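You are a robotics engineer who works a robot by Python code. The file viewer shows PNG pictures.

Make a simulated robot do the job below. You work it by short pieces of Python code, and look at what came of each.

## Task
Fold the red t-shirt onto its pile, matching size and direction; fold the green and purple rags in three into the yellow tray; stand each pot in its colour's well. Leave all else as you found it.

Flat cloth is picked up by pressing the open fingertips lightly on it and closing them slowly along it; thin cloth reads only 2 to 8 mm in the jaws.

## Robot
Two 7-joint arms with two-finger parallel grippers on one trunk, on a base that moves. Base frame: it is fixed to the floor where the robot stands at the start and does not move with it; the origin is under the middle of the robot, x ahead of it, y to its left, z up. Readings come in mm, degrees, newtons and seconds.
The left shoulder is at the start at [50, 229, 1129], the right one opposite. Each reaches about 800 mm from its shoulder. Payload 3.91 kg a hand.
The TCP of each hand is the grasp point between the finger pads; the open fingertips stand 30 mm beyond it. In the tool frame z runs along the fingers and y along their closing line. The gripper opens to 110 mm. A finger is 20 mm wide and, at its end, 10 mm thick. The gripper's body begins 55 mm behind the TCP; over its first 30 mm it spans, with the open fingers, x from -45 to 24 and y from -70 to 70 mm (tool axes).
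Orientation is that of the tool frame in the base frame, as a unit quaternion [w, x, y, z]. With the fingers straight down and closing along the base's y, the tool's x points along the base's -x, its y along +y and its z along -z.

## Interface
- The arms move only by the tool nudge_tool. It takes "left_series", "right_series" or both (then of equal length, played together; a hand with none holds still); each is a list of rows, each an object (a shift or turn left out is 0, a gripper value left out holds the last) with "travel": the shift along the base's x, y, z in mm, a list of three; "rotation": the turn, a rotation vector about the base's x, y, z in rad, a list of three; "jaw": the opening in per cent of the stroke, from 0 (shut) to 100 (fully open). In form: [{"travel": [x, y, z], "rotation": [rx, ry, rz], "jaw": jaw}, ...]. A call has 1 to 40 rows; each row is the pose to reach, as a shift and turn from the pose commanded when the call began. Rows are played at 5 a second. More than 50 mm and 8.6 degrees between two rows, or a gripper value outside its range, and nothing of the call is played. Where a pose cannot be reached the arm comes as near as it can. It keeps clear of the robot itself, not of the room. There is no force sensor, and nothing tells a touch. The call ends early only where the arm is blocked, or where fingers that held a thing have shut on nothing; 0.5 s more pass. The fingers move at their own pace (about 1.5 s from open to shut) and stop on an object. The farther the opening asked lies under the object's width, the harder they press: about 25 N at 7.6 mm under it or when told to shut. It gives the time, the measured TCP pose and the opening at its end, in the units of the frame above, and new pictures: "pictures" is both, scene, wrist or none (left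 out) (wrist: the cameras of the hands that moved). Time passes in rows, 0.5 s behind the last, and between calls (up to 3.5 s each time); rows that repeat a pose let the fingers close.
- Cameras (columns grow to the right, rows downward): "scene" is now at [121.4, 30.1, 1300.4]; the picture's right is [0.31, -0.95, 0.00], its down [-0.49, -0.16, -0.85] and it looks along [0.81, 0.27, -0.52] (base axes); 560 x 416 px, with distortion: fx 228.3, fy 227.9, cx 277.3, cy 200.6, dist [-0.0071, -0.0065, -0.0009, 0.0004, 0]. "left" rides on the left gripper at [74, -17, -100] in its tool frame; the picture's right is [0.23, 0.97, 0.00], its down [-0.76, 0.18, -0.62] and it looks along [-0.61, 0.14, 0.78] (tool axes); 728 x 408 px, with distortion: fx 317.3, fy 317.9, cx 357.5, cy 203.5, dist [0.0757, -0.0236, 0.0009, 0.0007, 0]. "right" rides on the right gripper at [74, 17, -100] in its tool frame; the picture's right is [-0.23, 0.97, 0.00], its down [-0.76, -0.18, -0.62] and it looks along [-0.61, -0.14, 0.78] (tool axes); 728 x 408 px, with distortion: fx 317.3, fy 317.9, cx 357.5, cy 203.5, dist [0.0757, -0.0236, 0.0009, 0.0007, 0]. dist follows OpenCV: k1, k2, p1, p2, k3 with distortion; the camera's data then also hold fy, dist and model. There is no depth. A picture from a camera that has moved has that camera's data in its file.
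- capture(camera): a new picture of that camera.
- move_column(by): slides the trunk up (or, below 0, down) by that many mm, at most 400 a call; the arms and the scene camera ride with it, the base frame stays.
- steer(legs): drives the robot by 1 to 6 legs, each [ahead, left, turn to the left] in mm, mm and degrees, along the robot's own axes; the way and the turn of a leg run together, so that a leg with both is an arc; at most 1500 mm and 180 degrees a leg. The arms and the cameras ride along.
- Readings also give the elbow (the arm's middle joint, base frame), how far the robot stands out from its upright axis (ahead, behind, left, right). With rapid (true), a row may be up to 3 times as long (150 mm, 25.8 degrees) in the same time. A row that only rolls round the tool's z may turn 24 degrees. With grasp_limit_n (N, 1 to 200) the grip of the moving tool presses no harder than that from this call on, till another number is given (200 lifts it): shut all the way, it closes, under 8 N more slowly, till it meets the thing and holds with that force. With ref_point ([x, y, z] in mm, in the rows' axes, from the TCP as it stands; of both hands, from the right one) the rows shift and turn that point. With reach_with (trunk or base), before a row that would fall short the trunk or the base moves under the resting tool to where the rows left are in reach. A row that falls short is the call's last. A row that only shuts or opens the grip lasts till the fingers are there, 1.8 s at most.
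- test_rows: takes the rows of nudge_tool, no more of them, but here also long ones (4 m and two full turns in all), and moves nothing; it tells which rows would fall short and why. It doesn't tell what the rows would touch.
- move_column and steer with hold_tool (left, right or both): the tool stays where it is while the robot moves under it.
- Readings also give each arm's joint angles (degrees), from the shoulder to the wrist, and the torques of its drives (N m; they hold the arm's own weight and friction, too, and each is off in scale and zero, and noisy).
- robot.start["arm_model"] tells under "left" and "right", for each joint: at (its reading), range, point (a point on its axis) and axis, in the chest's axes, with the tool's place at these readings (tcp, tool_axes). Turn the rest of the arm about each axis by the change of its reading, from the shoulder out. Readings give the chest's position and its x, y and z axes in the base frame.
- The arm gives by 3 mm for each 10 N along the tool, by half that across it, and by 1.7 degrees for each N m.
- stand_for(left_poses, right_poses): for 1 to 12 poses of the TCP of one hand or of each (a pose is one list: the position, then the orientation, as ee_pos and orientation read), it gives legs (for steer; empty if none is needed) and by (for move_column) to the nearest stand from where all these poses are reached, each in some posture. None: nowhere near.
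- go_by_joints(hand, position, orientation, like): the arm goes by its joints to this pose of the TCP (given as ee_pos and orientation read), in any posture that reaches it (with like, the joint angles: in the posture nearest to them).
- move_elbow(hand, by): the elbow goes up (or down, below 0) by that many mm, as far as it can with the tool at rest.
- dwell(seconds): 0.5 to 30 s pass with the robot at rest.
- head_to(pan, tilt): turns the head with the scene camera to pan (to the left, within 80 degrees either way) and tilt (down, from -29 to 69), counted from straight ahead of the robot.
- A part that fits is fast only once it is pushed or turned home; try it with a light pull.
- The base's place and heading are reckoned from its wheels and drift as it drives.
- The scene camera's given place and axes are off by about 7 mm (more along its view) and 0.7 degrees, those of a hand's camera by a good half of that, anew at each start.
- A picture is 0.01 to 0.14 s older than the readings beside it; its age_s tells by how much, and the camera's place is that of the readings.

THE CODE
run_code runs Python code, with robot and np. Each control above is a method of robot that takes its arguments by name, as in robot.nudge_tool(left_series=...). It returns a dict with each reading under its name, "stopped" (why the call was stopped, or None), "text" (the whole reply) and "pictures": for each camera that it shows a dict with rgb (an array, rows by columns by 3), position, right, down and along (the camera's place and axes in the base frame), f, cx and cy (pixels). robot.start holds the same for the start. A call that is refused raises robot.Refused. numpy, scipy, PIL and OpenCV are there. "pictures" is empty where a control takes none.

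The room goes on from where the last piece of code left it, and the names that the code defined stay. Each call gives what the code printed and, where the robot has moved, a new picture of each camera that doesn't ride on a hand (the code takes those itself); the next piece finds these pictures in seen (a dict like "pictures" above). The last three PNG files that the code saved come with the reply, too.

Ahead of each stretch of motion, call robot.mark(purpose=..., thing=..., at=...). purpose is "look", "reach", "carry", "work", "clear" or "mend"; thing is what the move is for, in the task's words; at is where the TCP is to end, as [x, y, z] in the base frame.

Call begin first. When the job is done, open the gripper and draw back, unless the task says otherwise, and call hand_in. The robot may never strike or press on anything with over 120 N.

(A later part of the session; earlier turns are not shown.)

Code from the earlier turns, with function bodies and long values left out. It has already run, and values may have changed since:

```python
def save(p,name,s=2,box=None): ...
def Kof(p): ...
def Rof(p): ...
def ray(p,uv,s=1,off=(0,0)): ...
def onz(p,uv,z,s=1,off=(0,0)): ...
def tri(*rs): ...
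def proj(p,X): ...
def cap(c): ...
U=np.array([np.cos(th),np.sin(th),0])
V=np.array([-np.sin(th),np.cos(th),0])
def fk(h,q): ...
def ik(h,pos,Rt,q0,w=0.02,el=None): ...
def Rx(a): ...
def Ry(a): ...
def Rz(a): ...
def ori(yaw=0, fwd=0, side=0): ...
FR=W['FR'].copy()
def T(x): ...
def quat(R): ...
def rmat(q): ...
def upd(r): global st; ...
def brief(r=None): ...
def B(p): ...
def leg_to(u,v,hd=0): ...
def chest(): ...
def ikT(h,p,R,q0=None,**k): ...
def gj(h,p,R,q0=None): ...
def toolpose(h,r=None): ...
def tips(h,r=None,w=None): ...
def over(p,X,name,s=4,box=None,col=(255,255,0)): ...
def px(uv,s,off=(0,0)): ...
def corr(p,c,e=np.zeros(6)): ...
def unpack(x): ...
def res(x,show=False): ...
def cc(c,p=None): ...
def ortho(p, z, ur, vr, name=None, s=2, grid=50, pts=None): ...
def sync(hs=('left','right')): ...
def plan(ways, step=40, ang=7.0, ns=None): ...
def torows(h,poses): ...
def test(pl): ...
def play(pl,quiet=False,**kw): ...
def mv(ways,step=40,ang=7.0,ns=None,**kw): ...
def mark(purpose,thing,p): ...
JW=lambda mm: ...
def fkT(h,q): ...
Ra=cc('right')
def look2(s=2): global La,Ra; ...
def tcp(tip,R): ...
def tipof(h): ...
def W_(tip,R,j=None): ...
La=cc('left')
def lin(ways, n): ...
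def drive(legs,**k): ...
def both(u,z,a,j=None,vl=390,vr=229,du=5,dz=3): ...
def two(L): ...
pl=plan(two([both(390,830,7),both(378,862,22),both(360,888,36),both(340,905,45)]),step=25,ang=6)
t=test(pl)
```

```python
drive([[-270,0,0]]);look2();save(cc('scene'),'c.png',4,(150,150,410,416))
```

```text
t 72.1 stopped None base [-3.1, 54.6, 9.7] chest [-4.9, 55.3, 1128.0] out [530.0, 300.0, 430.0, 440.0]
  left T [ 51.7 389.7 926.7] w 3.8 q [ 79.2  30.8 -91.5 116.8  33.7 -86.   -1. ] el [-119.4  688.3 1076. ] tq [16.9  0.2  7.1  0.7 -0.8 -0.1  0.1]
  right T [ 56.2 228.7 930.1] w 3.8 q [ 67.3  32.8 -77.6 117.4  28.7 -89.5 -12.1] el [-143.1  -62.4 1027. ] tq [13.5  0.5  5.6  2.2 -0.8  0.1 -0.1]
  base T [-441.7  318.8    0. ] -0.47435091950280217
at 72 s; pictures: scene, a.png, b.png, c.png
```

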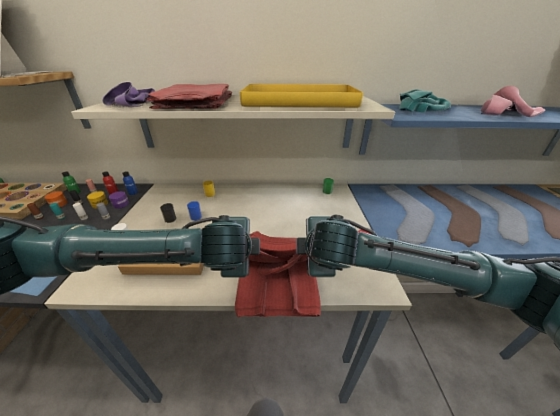

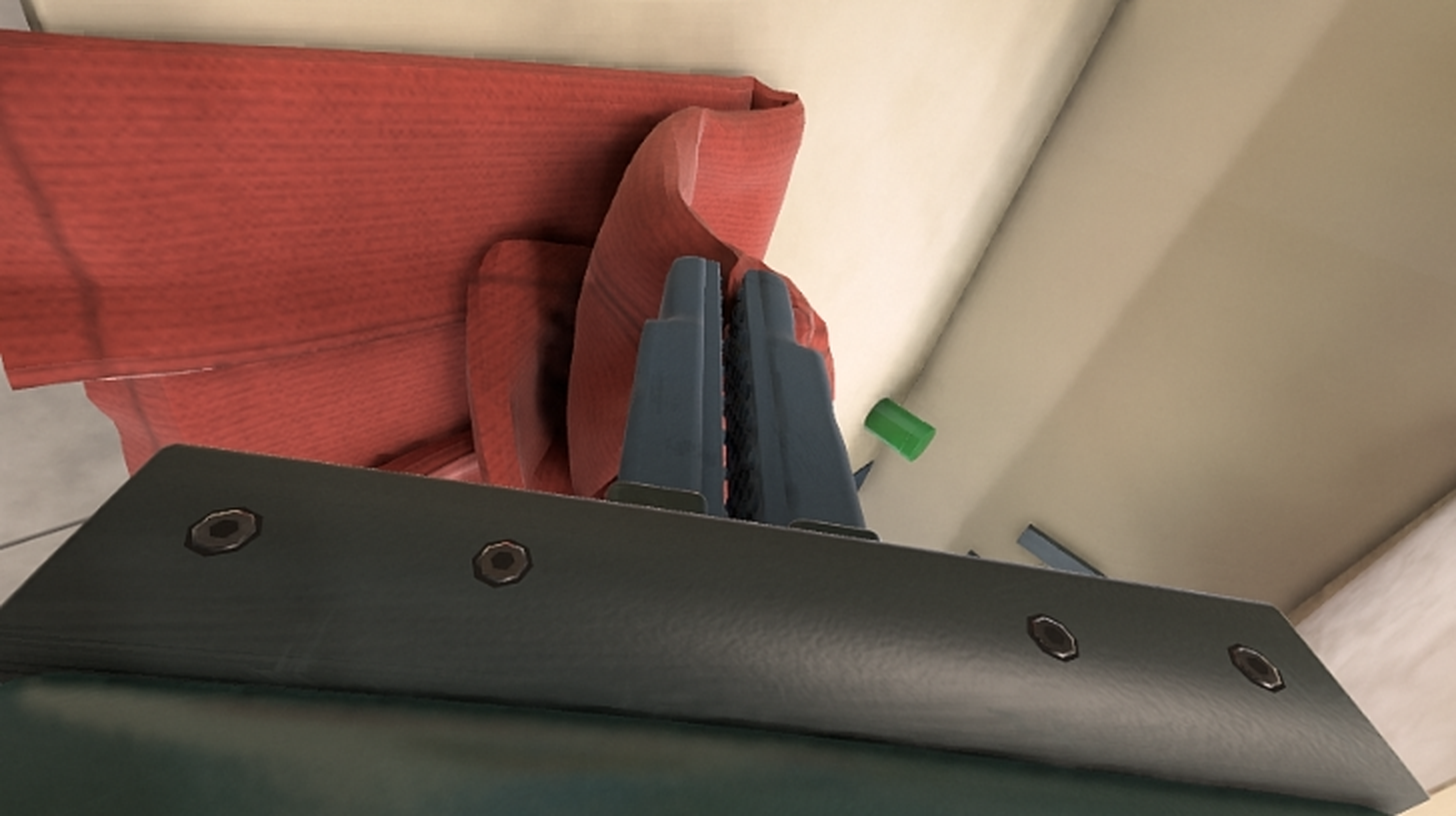

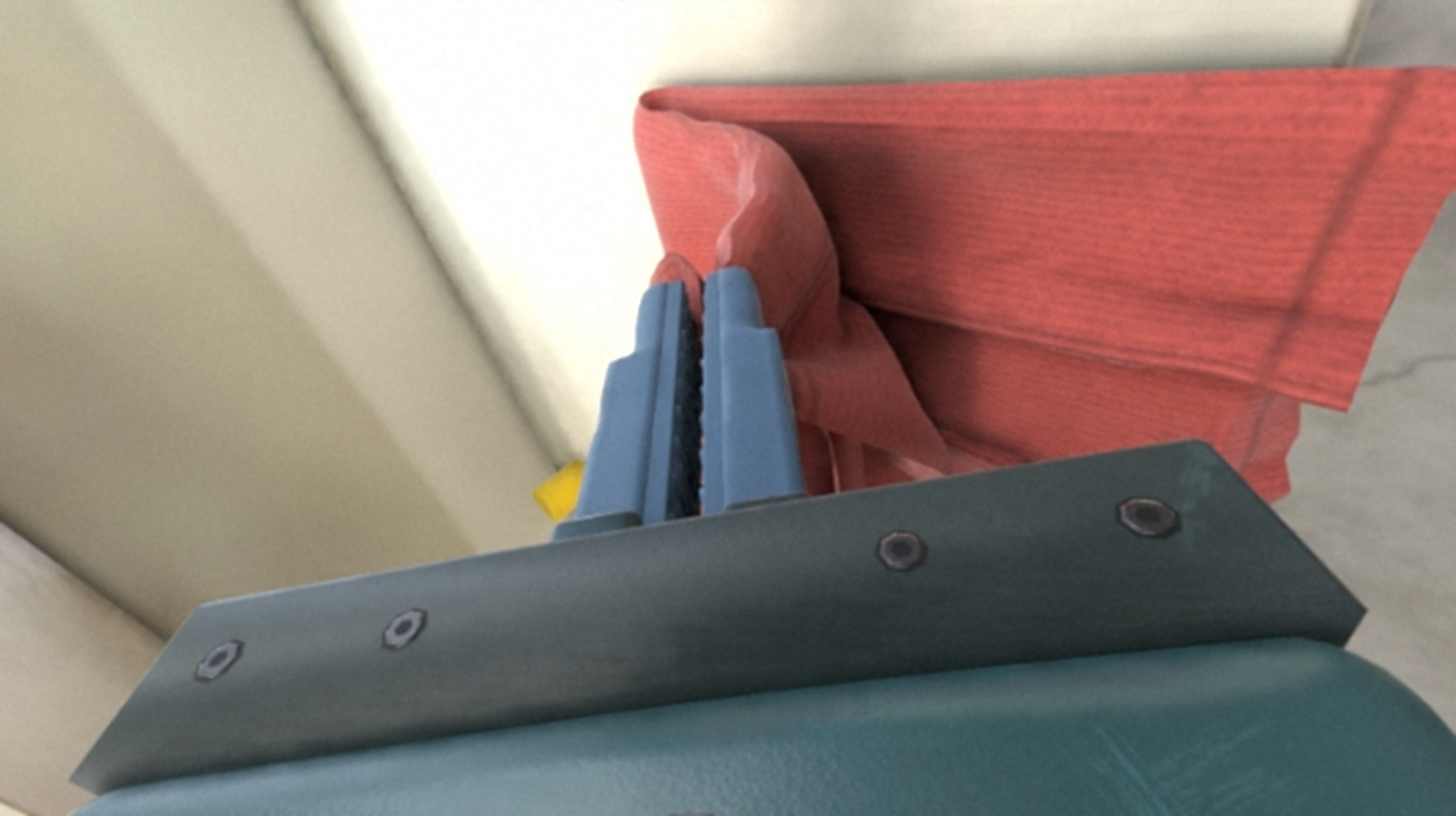

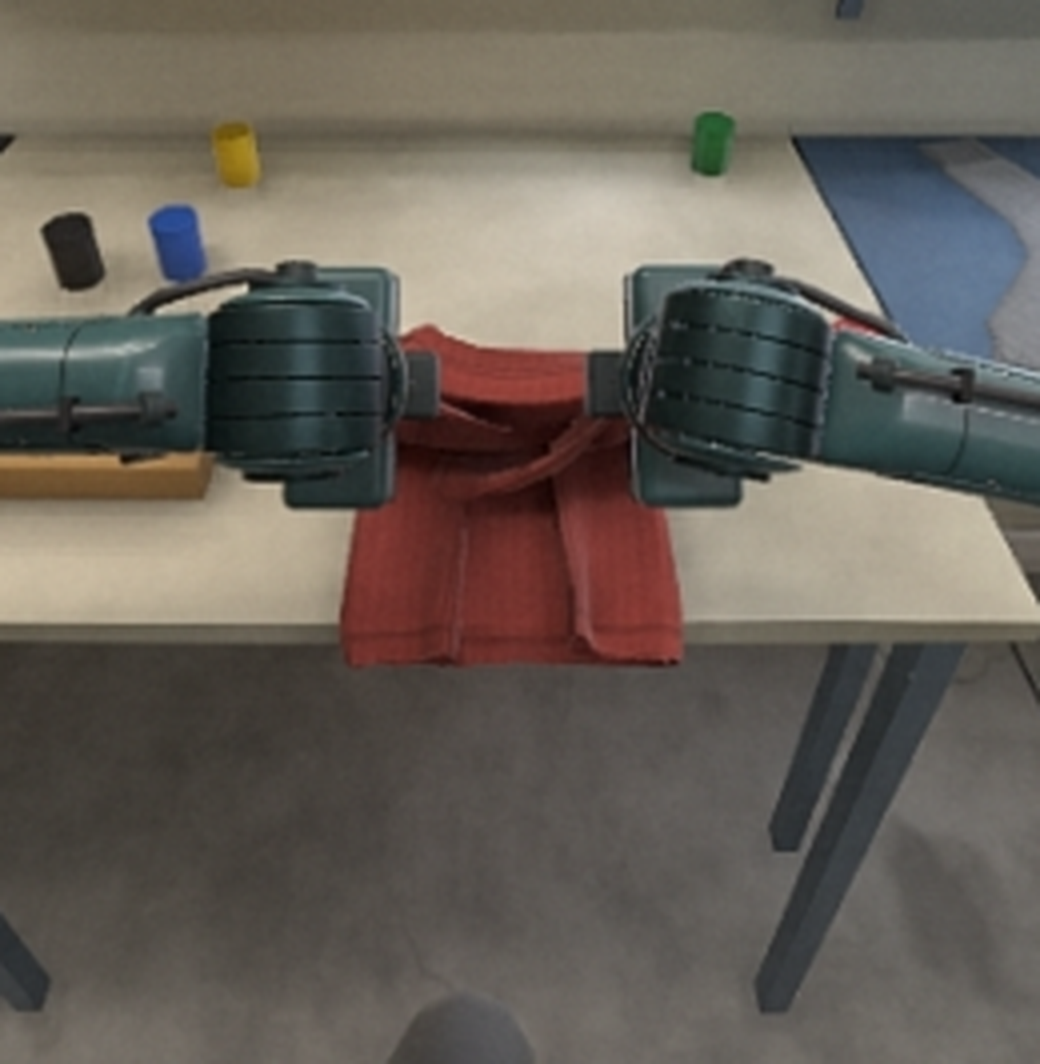

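```python
for nm,p,uv,z in [('L fold',La,(803,97),812),('L hem flap',La,(10,388),808),('L table edge',La,(38,25),801),('R fold',Ra,(636,105),812),('R hem flap',Ra,(1348,409),810),('R table edge',Ra,(1348,62),801),('R hem',Ra,(1440,205),806)]:
    print(nm,T(onz(p,uv,z,2)))
pl=plan(two([both(45,872,52),both(16,830,62)]),step=20,ang=5);t=test(pl)
```

```text
L fold [215.  399.7 812. ]
L hem flap [-38.5 338.  808. ]
L table edge [-11.6 408.6 801. ]
R fold [214.1 216.1 812. ]
R hem flap [-28.2 288.  810. ]
R table edge [ -6.2 213.1 801. ]
R hem [-27.5 238.5 806. ]
6 rows: every row is in reach
at 72 s; pictures: scene
```

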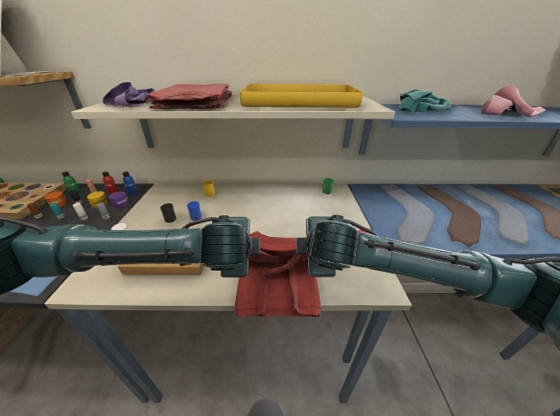

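```python
play(pl);look2();save(cc('scene'),'c.png',4,(150,150,410,416))
```

```text
t 74.4 stopped None base [-5.5, 55.9, 9.7] chest [-5.1, 55.3, 1128.2] out [470.0, 300.0, 430.0, 440.0]
  left T [ -9.9 390.3 843.8] w 3.6 q [  66.2   28.6 -108.9  122.1   -5.   -93.9   16.4] el [-136.3  679.  1008.9] tq [14.7  0.2  5.9  1.9 -0.8 -0.3 -0. ]
  right T [ -5.8 229.3 846.5] w 3.6 q [ 52.7  34.4 -94.  123.3 -11.6 -89.4   3.4] el [-184.3  -69.4  965. ] tq [11.1  0.6  4.4  3.6 -0.9 -0.1 -0.1]
  err {'left': array([ 0.6,  0.3, -0.3]), 'right': array([-0.3,  0.3, -0.6])}
at 74 s; pictures: scene, a.png, b.png, c.png
```

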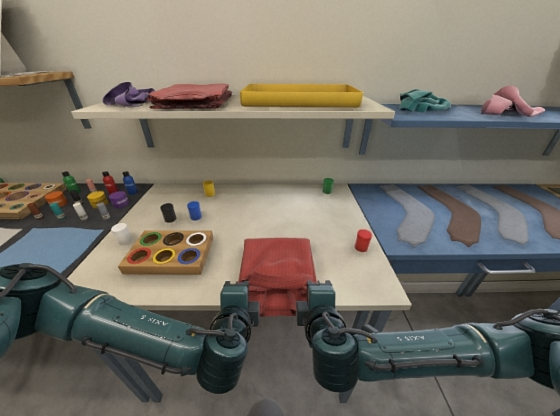

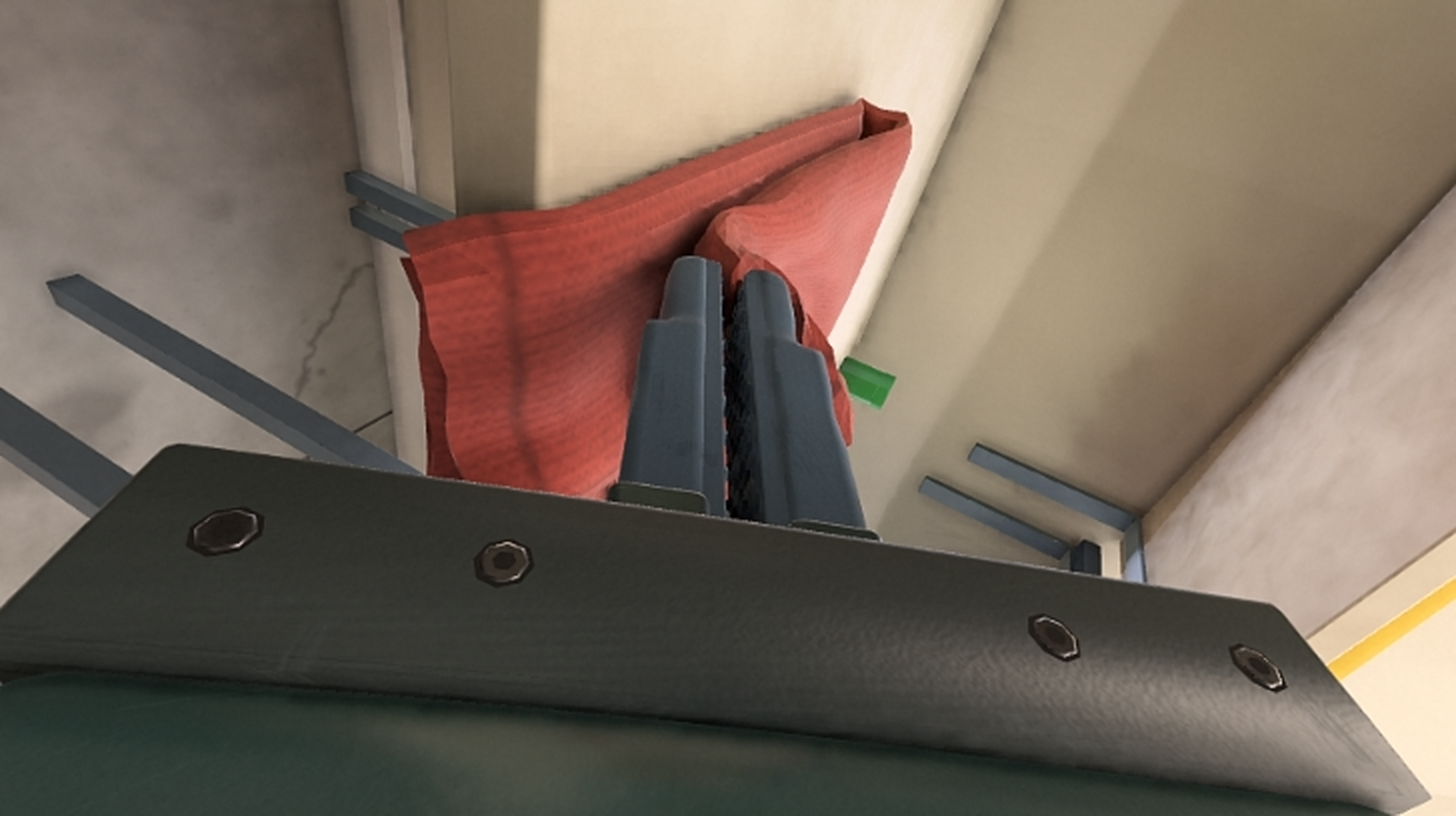

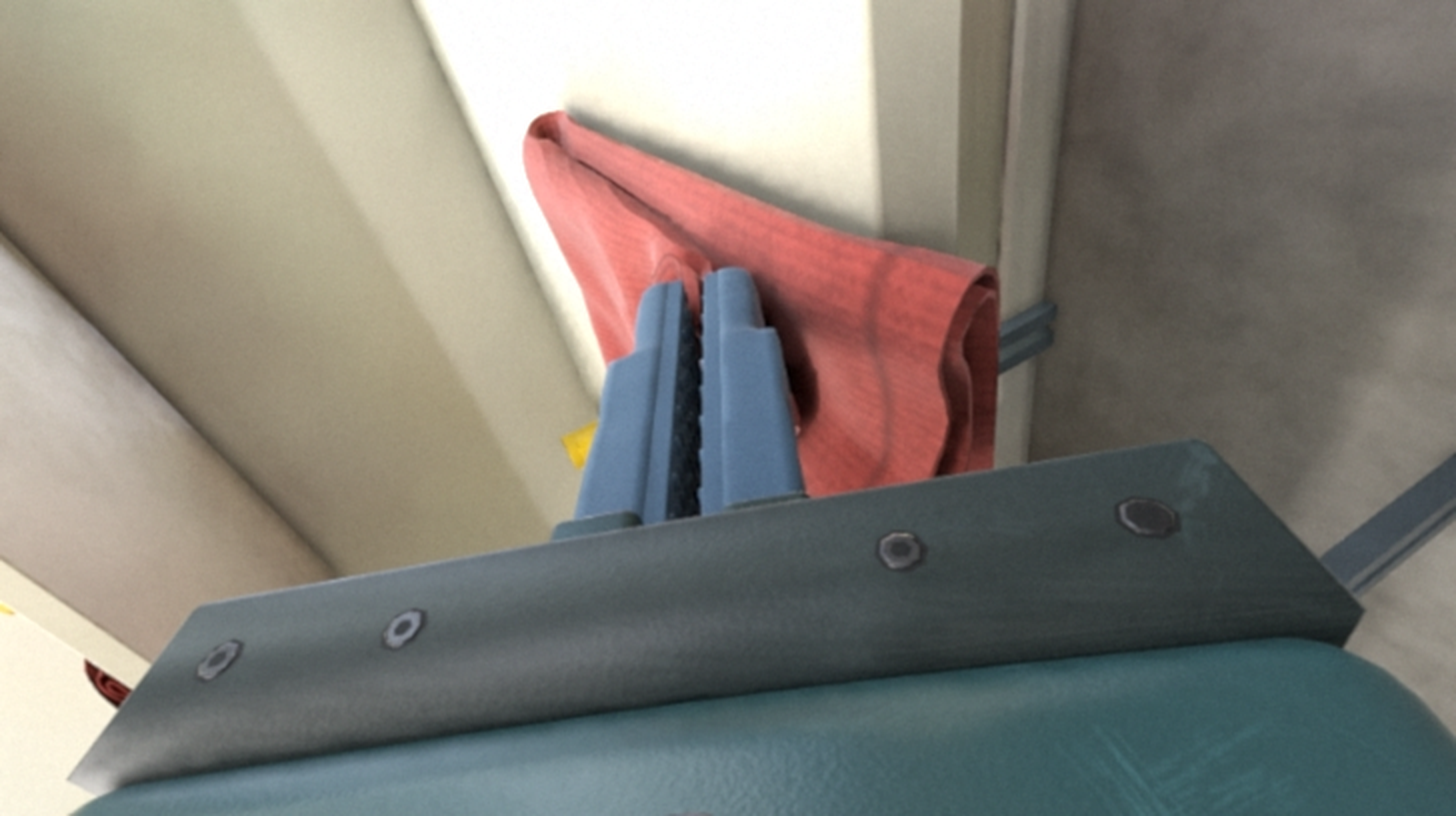

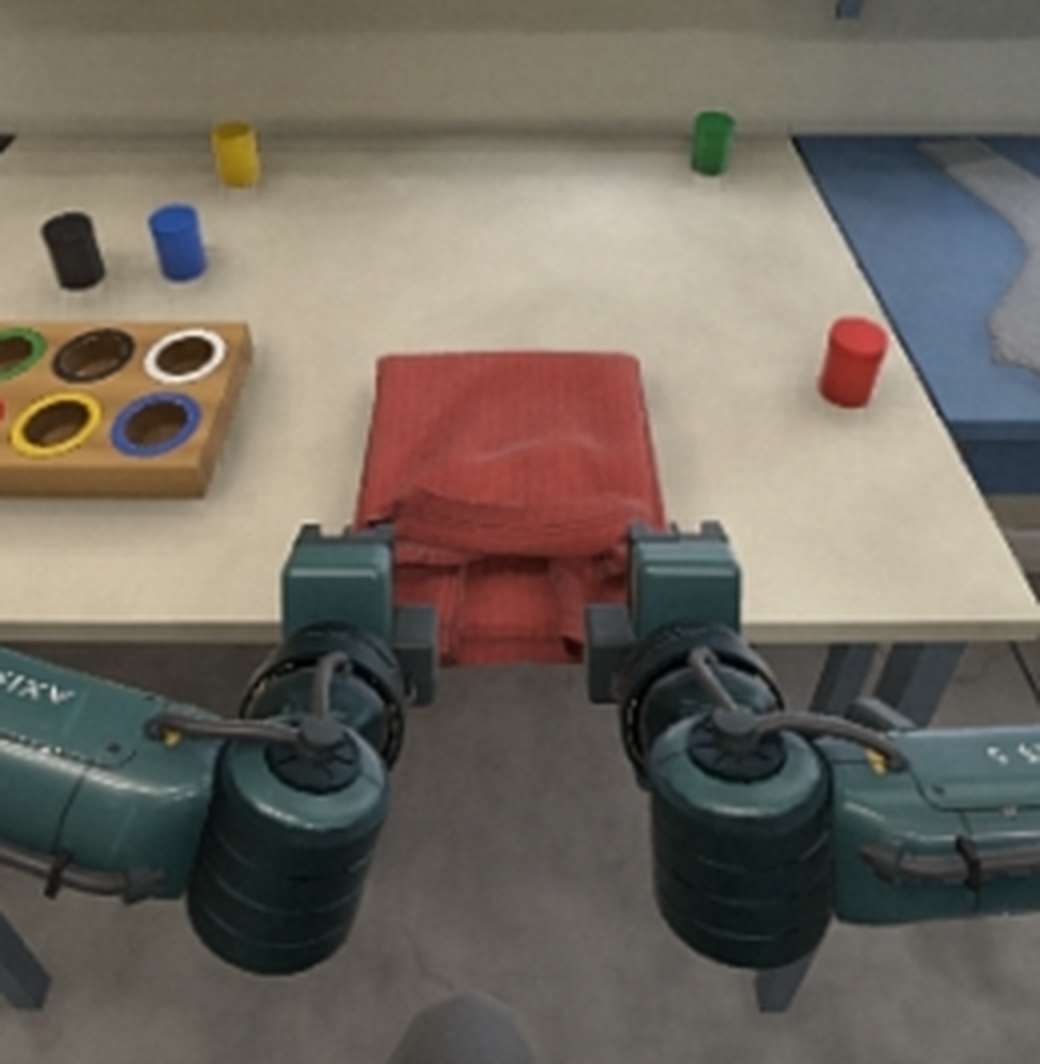

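```python
mark("clear","red t-shirt's shoulders",[-80,390,860])
mv(two([both(14,835,62,JW(22)),both(8,838,63,JW(30)),both(-25,842,66,JW(40)),both(-58,842,70,JW(50))]),ns=[2,1,2,2])
look2();S=cc('scene');save(S,'c.png',8,(220,225,340,335))
```

```text
t 76.8 stopped None base [-5.5, 55.9, 9.7] chest [-5.3, 55.1, 1128.7] out [400.0, 300.0, 410.0, 440.0]
  left T [-85.3 390.8 852.6] w 49.7 q [  60.1   24.7 -116.9  130.2  -21.2 -111.3   18.3] el [-145.8  660.3  977. ] tq [11.8 -0.1  4.8  2.6 -0.8 -0.3  0. ]
  right T [-81.  229.5 855.2] w 50.0 q [  47.    33.4 -103.7  132.   -30.7 -102.2    5.7] el [-201.7  -65.2  940.9] tq [ 9.2  0.9  3.5  4.1 -0.9  0.  -0.1]
  err {'left': array([0.9, 0.8, 0.3]), 'right': array([ 0.1,  0.5, -0.1])}
at 77 s; pictures: scene, a.png, b.png, c.png
```

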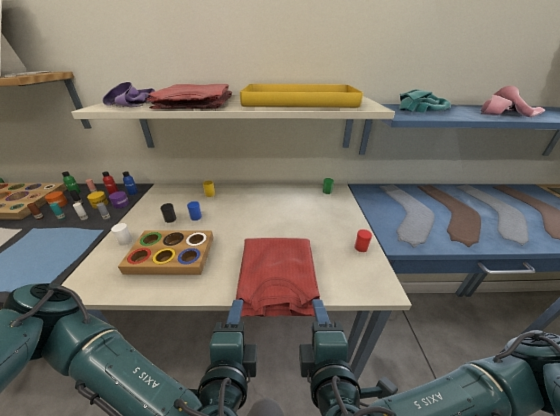

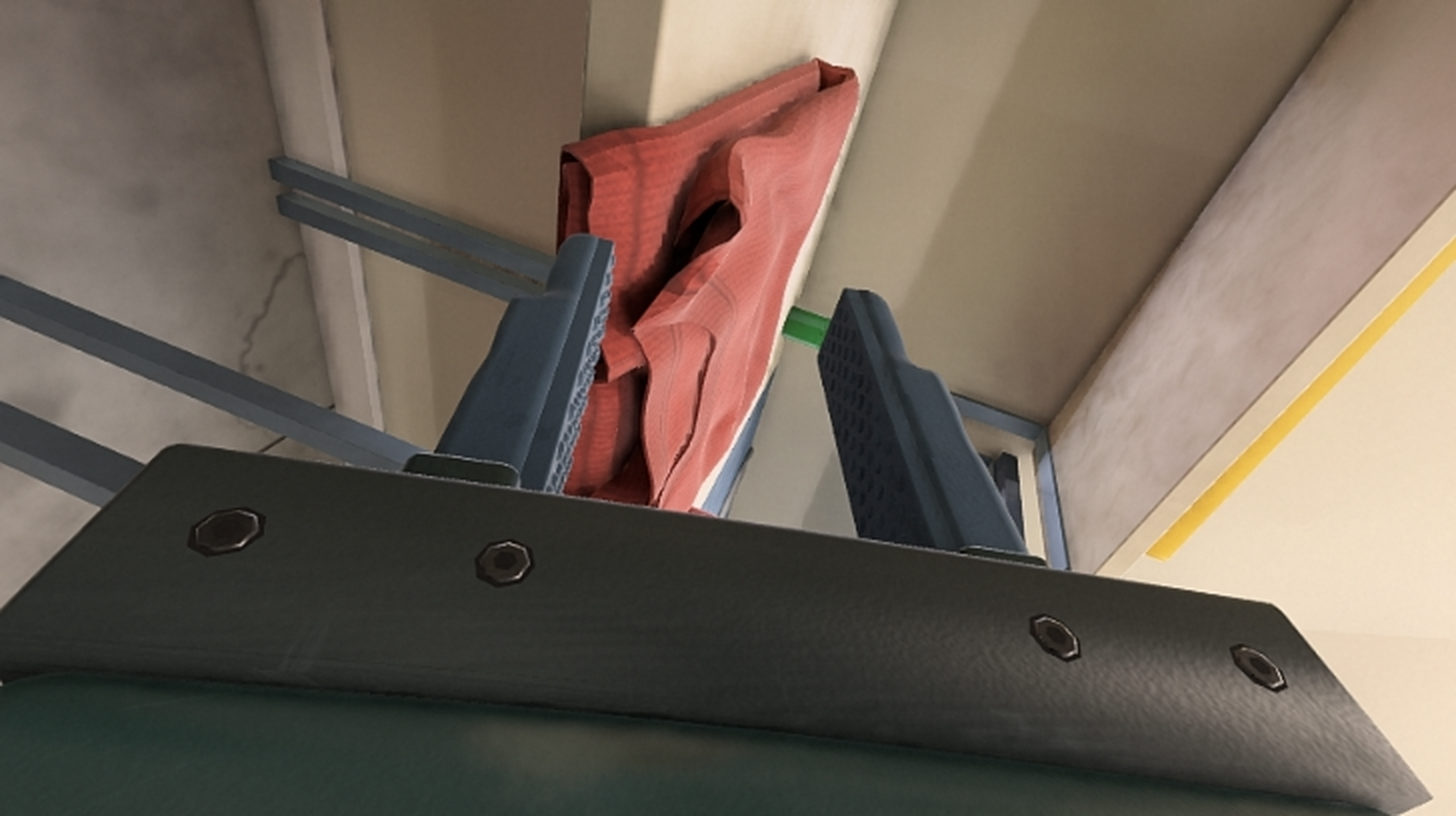

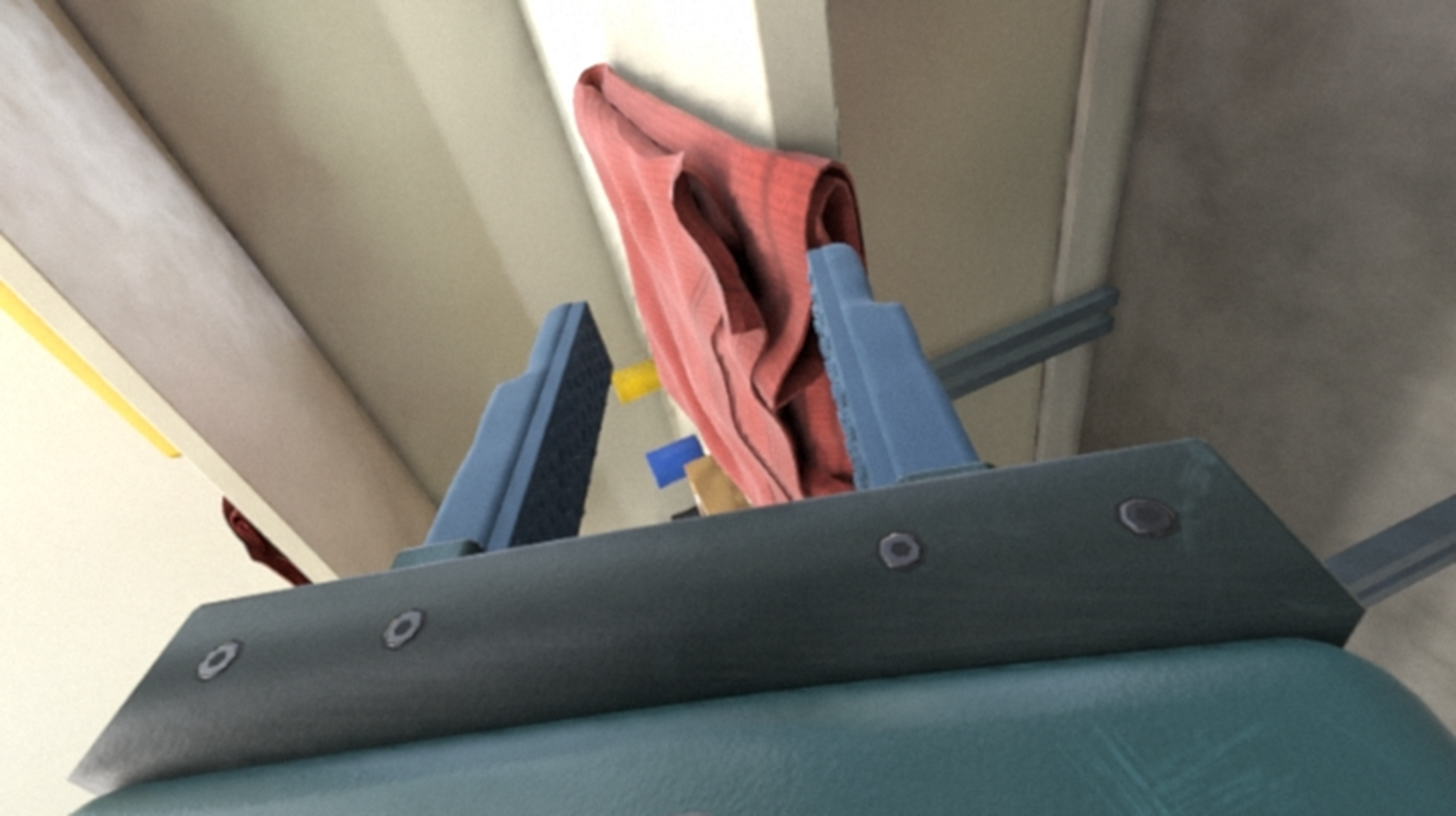

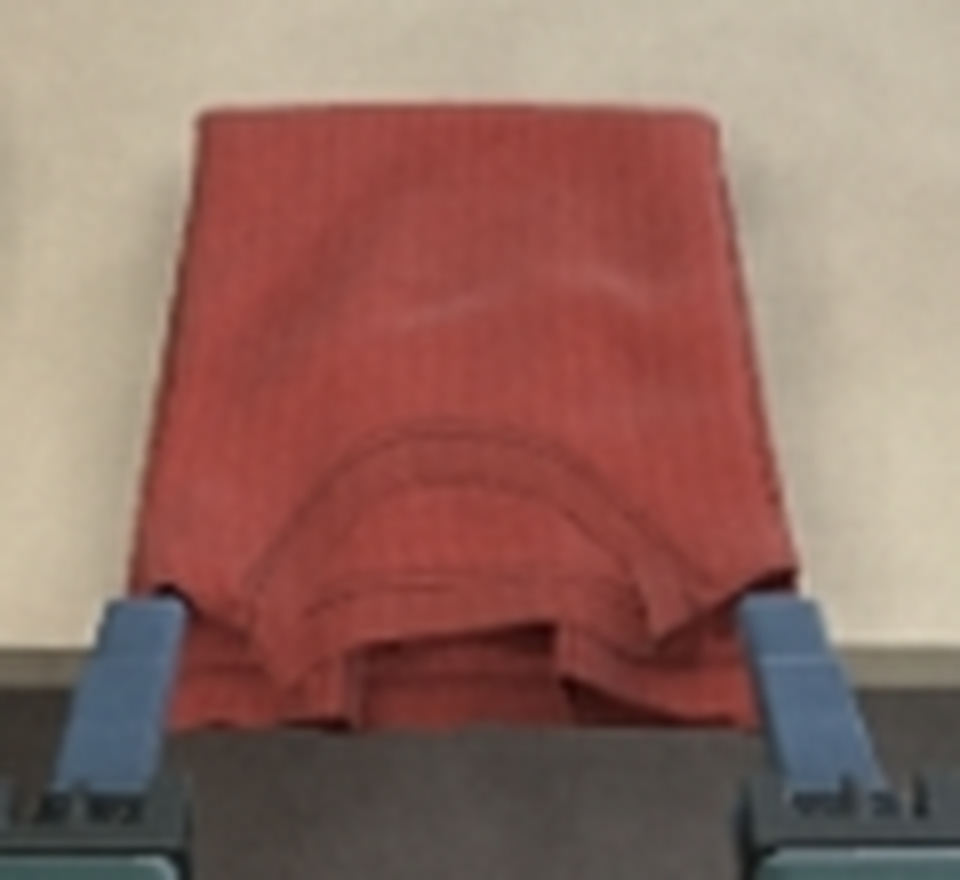

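```python
o=(220,225)
for nm,p,a,b in [('L corner',La,(735,147),(158,582)),('L necktip',La,(633,328),(280,692)),('R corner',Ra,(683,153),(797,568)),('R necktip',Ra,(775,408),(655,652)),('L flap hem',La,(606,378),(350,726)),('L fold',La,(857,73),(198,112)),('R fold',Ra,(575,85),(718,112))]:
    X,e=tri(ray(p,a,2),ray(S,b,8,o));print(nm,T(X),e)
def onv(p,uv,v,s=1,off=(0,0)):
    o,d=ray(p,uv,s,off);return T(o+d*(v-(o-FR)@V)/(d@V))
def onu(p,uv,u,s=1,off=(0,0)):
    o,d=ray(p,uv,s,off);return T(o+d*(u-(o-FR)@U)/(d@U))
print('hemL',onv(La,(563,150),409,2),'hemR',onv(Ra,(843,165),218,2))
print('edgeL top/bot',onu(La,(648,118),-11,2),onu(La,(582,130),-11,2),'R',onu(Ra,(775,140),-6,2),onu(Ra,(837,150),-6,2))
```

```text
L corner [ -1.4 403.7 822.1] [3.5, 3.5]
L necktip [-34.9 362.2 816.4] [1.4, 1.4]
R corner [  0.5 212.6 825.9] [3.5, 3.5]
R necktip [-40.6 265.3 834.7] [7.6, 7.6]
L flap hem [-40.4 343.8 811.6] [0.4, 0.4]
L fold [186.7 408.3 829.4] [2.8, 2.8]
R fold [190.  215.7 827.9] [0.2, 0.2]
hemL [-52.8 409.  799.4] hemR [-26.8 218.  793.2]
edgeL top/bot [-11.  409.3 800.9] [-11.  400.1 781.9] R [ -6.  212.6 802.5] [ -6.  221.5 784. ]
at 77 s; pictures: none, as the robot has not moved
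```

```python
mark("reach","folded red t-shirt's collar edge",[-42,388,812])
drive([[-65,0,0]])
def pad(u,z,a,w,vl=388,vr=233,du=5,dz=2.5,j=None):
    # place the lower finger's pad tip
    return both(u+w/2*np.cos(np.radians(a)),z+w/2*np.sin(np.radians(a)),a,JW(w) if j is None else j,vl,vr,du,dz)
pl=plan(two([pad(-75,783,79,58),pad(-45,778,80,58),pad(-18,782,80,58)]),step=25,ang=5);t=test(pl)
if 'every row' in t['text']:
    play(pl);look2()
```

```text
t 78.1 stopped None base [-69.2, 43.6, 9.7] chest [-70.4, 44.2, 1128.8] out [400.0, 300.0, 410.0, 440.0]
  left T [-151.5  391.4  853. ] w 49.7 q [  60.1   24.7 -116.8  130.2  -21.2 -111.3   18.3] el [-211.5  660.7  976.8] tq [12.  -0.4  4.8  2.9 -0.8 -0.4  0. ]
  right T [-147.3  229.8  855.2] w 50.0 q [  47.    33.4 -103.7  132.   -30.7 -102.2    5.7] el [-268.6  -64.2  941.2] tq [ 8.9  0.6  3.1  4.2 -0.9 -0.  -0.1]
  base T [-508.7  319.7    0. ] -0.47435091950280217
7 rows: every row is in reach
t 79.9 stopped None base [-69.5, 43.5, 9.7] chest [-70.6, 44.1, 1129.1] out [510.0, 300.0, 410.0, 430.0]
  left T [-42.6 387.8 815.3] w 58.7 q [  60.2   24.3 -114.4  106.6  -27.8  -92.8   24.2] el [-210.   658.4  978. ] tq [13.9 -0.6  5.6  2.2 -0.8 -0.5 -0. ]
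  right T [-37.5 232.7 818.3] w 58.1 q [  50.8   30.3 -102.2  107.9  -34.8  -85.    15.9] el [-249.7  -49.3  951.1] tq [11.5 -0.2  4.5  3.1 -0.9 -0.1 -0.2]
  err {'left': array([-0.1, -0.2, -0.5]), 'right': array([ 0. , -0.3,  0. ])}
at 80 s; pictures: scene, a.png, b.png
```

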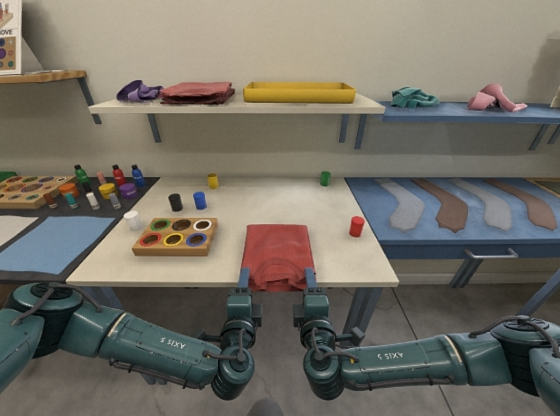

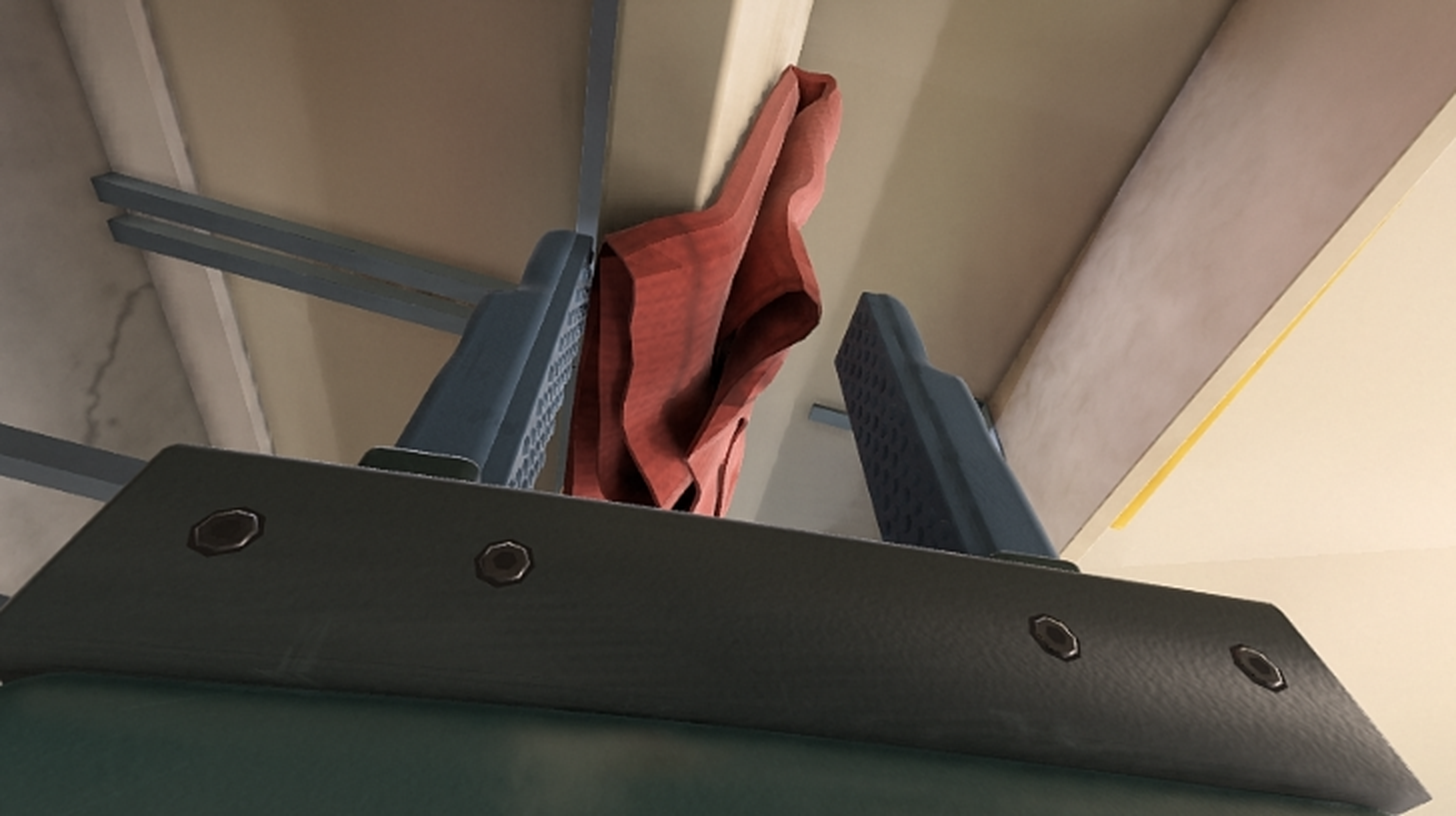

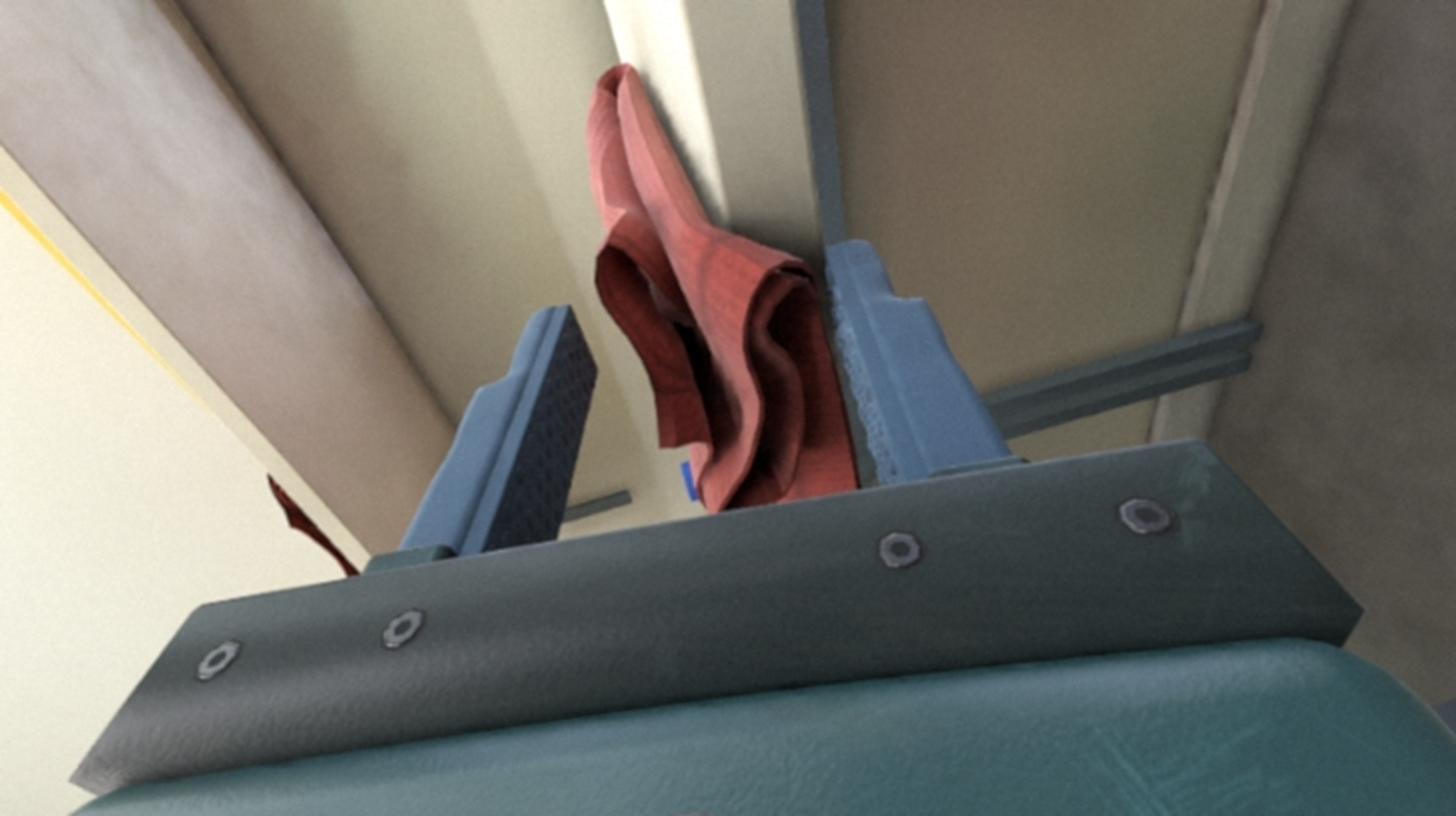

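```python
mv(two([pad(-17,812,80,58),pad(-12,814.5,80,58),pad(22,814.5,80,58)]),ns=[4,1,5]);look2()
```

```text
t 83.0 stopped None base [-69.5, 43.5, 9.7] chest [-70.8, 44.1, 1129.5] out [550.0, 300.0, 410.0, 430.0]
  left T [ -3.7 388.  847. ] w 58.7 q [  64.8   25.3 -110.7  105.8  -23.   -87.8   21.6] el [-200.   663.1 1000. ] tq [15.3 -0.6  6.1  1.9 -1.  -0.5  0.1]
  right T [  1.8 232.7 850.6] w 58.1 q [ 55.5  30.5 -98.6 106.8 -29.  -80.8  13.1] el [-235.7  -51.1  970. ] tq [12.3  0.5  4.8  3.  -1.  -0.2 -0.1]
  err {'left': array([-1.2, -0. , -1.3]), 'right': array([-0.7, -0.3, -0.2])}
at 83 s; pictures: scene, a.png, b.png
```

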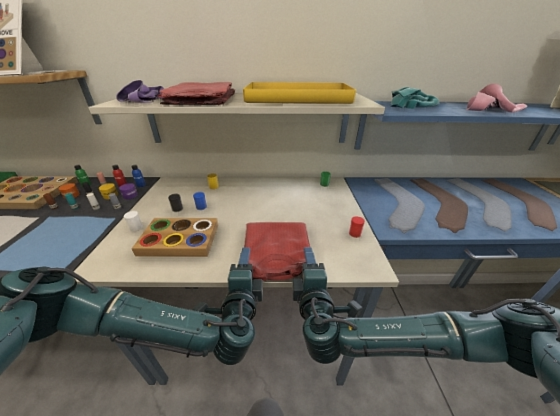

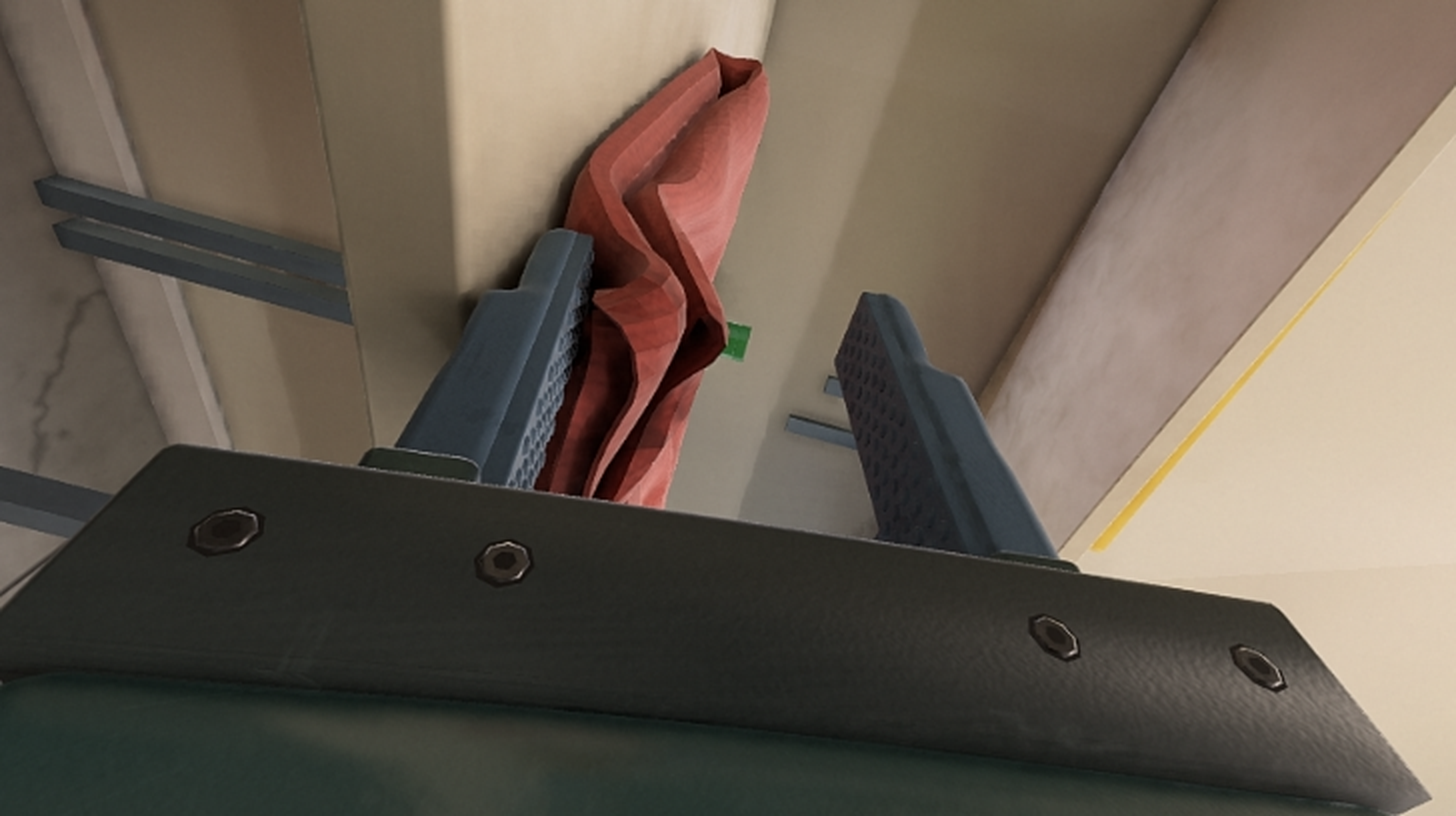

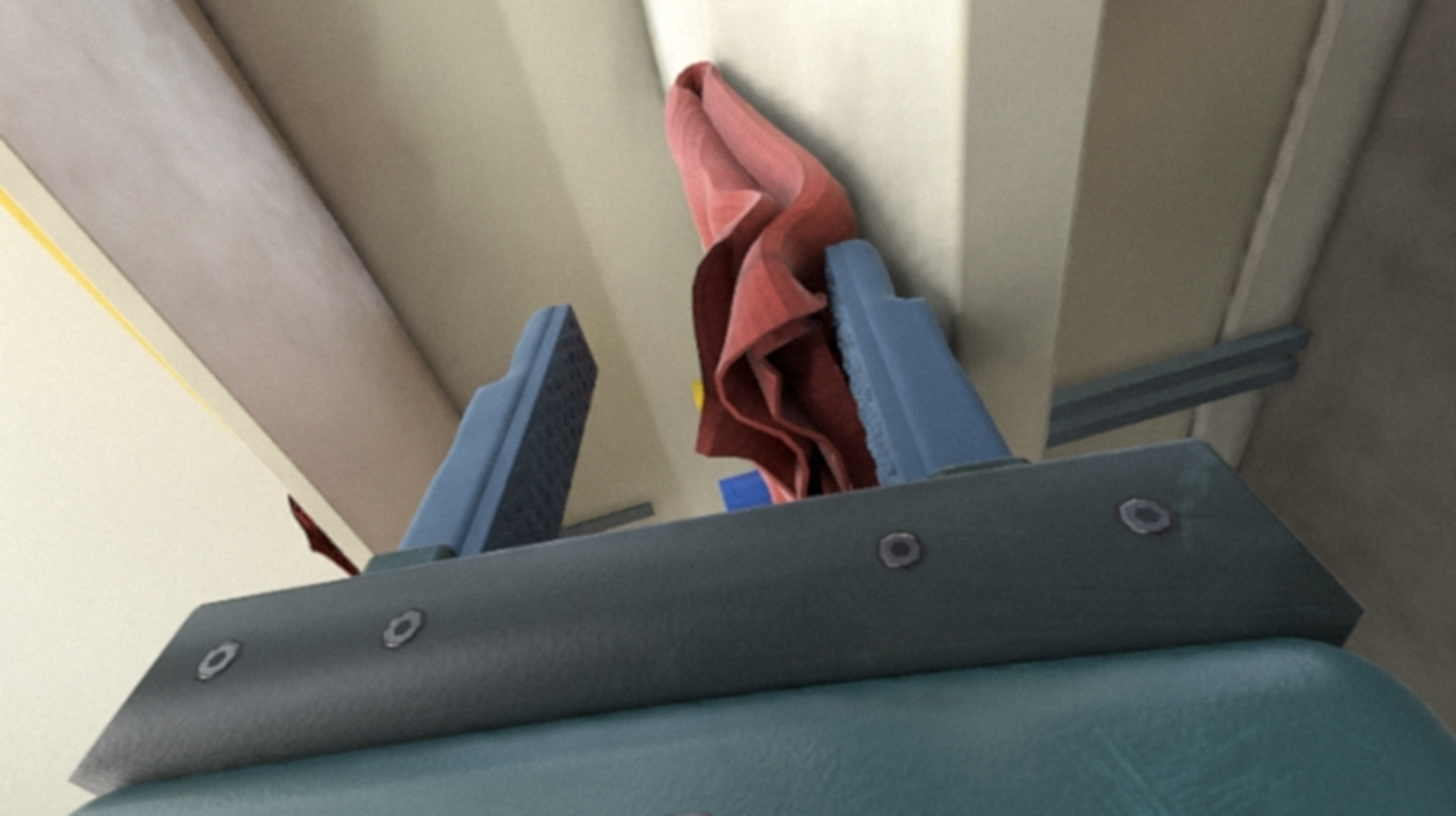

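```python
S=cc('scene');save(S,'c.png',10,(225,210,330,300))
print('L fold',onv(La,(765,68),408,2),'corner',onv(La,(660,185),404,2),'hem',onv(La,(593,291),408,2),[onv(La,(725,340),v,2) for v in(400,390,380)])
print('R fold',onv(Ra,(668,95),216,2),'corner',onv(Ra,(760,192),213,2),'neck',onv(Ra,(697,453),265,2),'hem',onv(Ra,(826,296),216,2),[onv(Ra,(698,270),v,2) for v in(215,225,235)])
save(La,'a.png',5,(250,70,450,270));save(Ra,'b.png',5,(290,70,490,270))
```

```text
L fold [181.5 408.  830. ] corner [ 40.5 404.  822.1] hem [-19.4 408.  825.8] [array([ -9.1, 400. , 846.4]), array([  7.3, 390. , 846.2]), array([ 23.8, 380. , 845.9])]
R fold [176.8 216.  832. ] corner [ 42.6 213.  825.7] neck [ 22.5 265.  856.9] hem [ -4.5 216.  825.8] [array([ 17.5, 215. , 844.9]), array([ 38.7, 225. , 844. ]), array([ 59.9, 235. , 843.1])]
at 83 s; pictures: c.png, a.png, b.png
```

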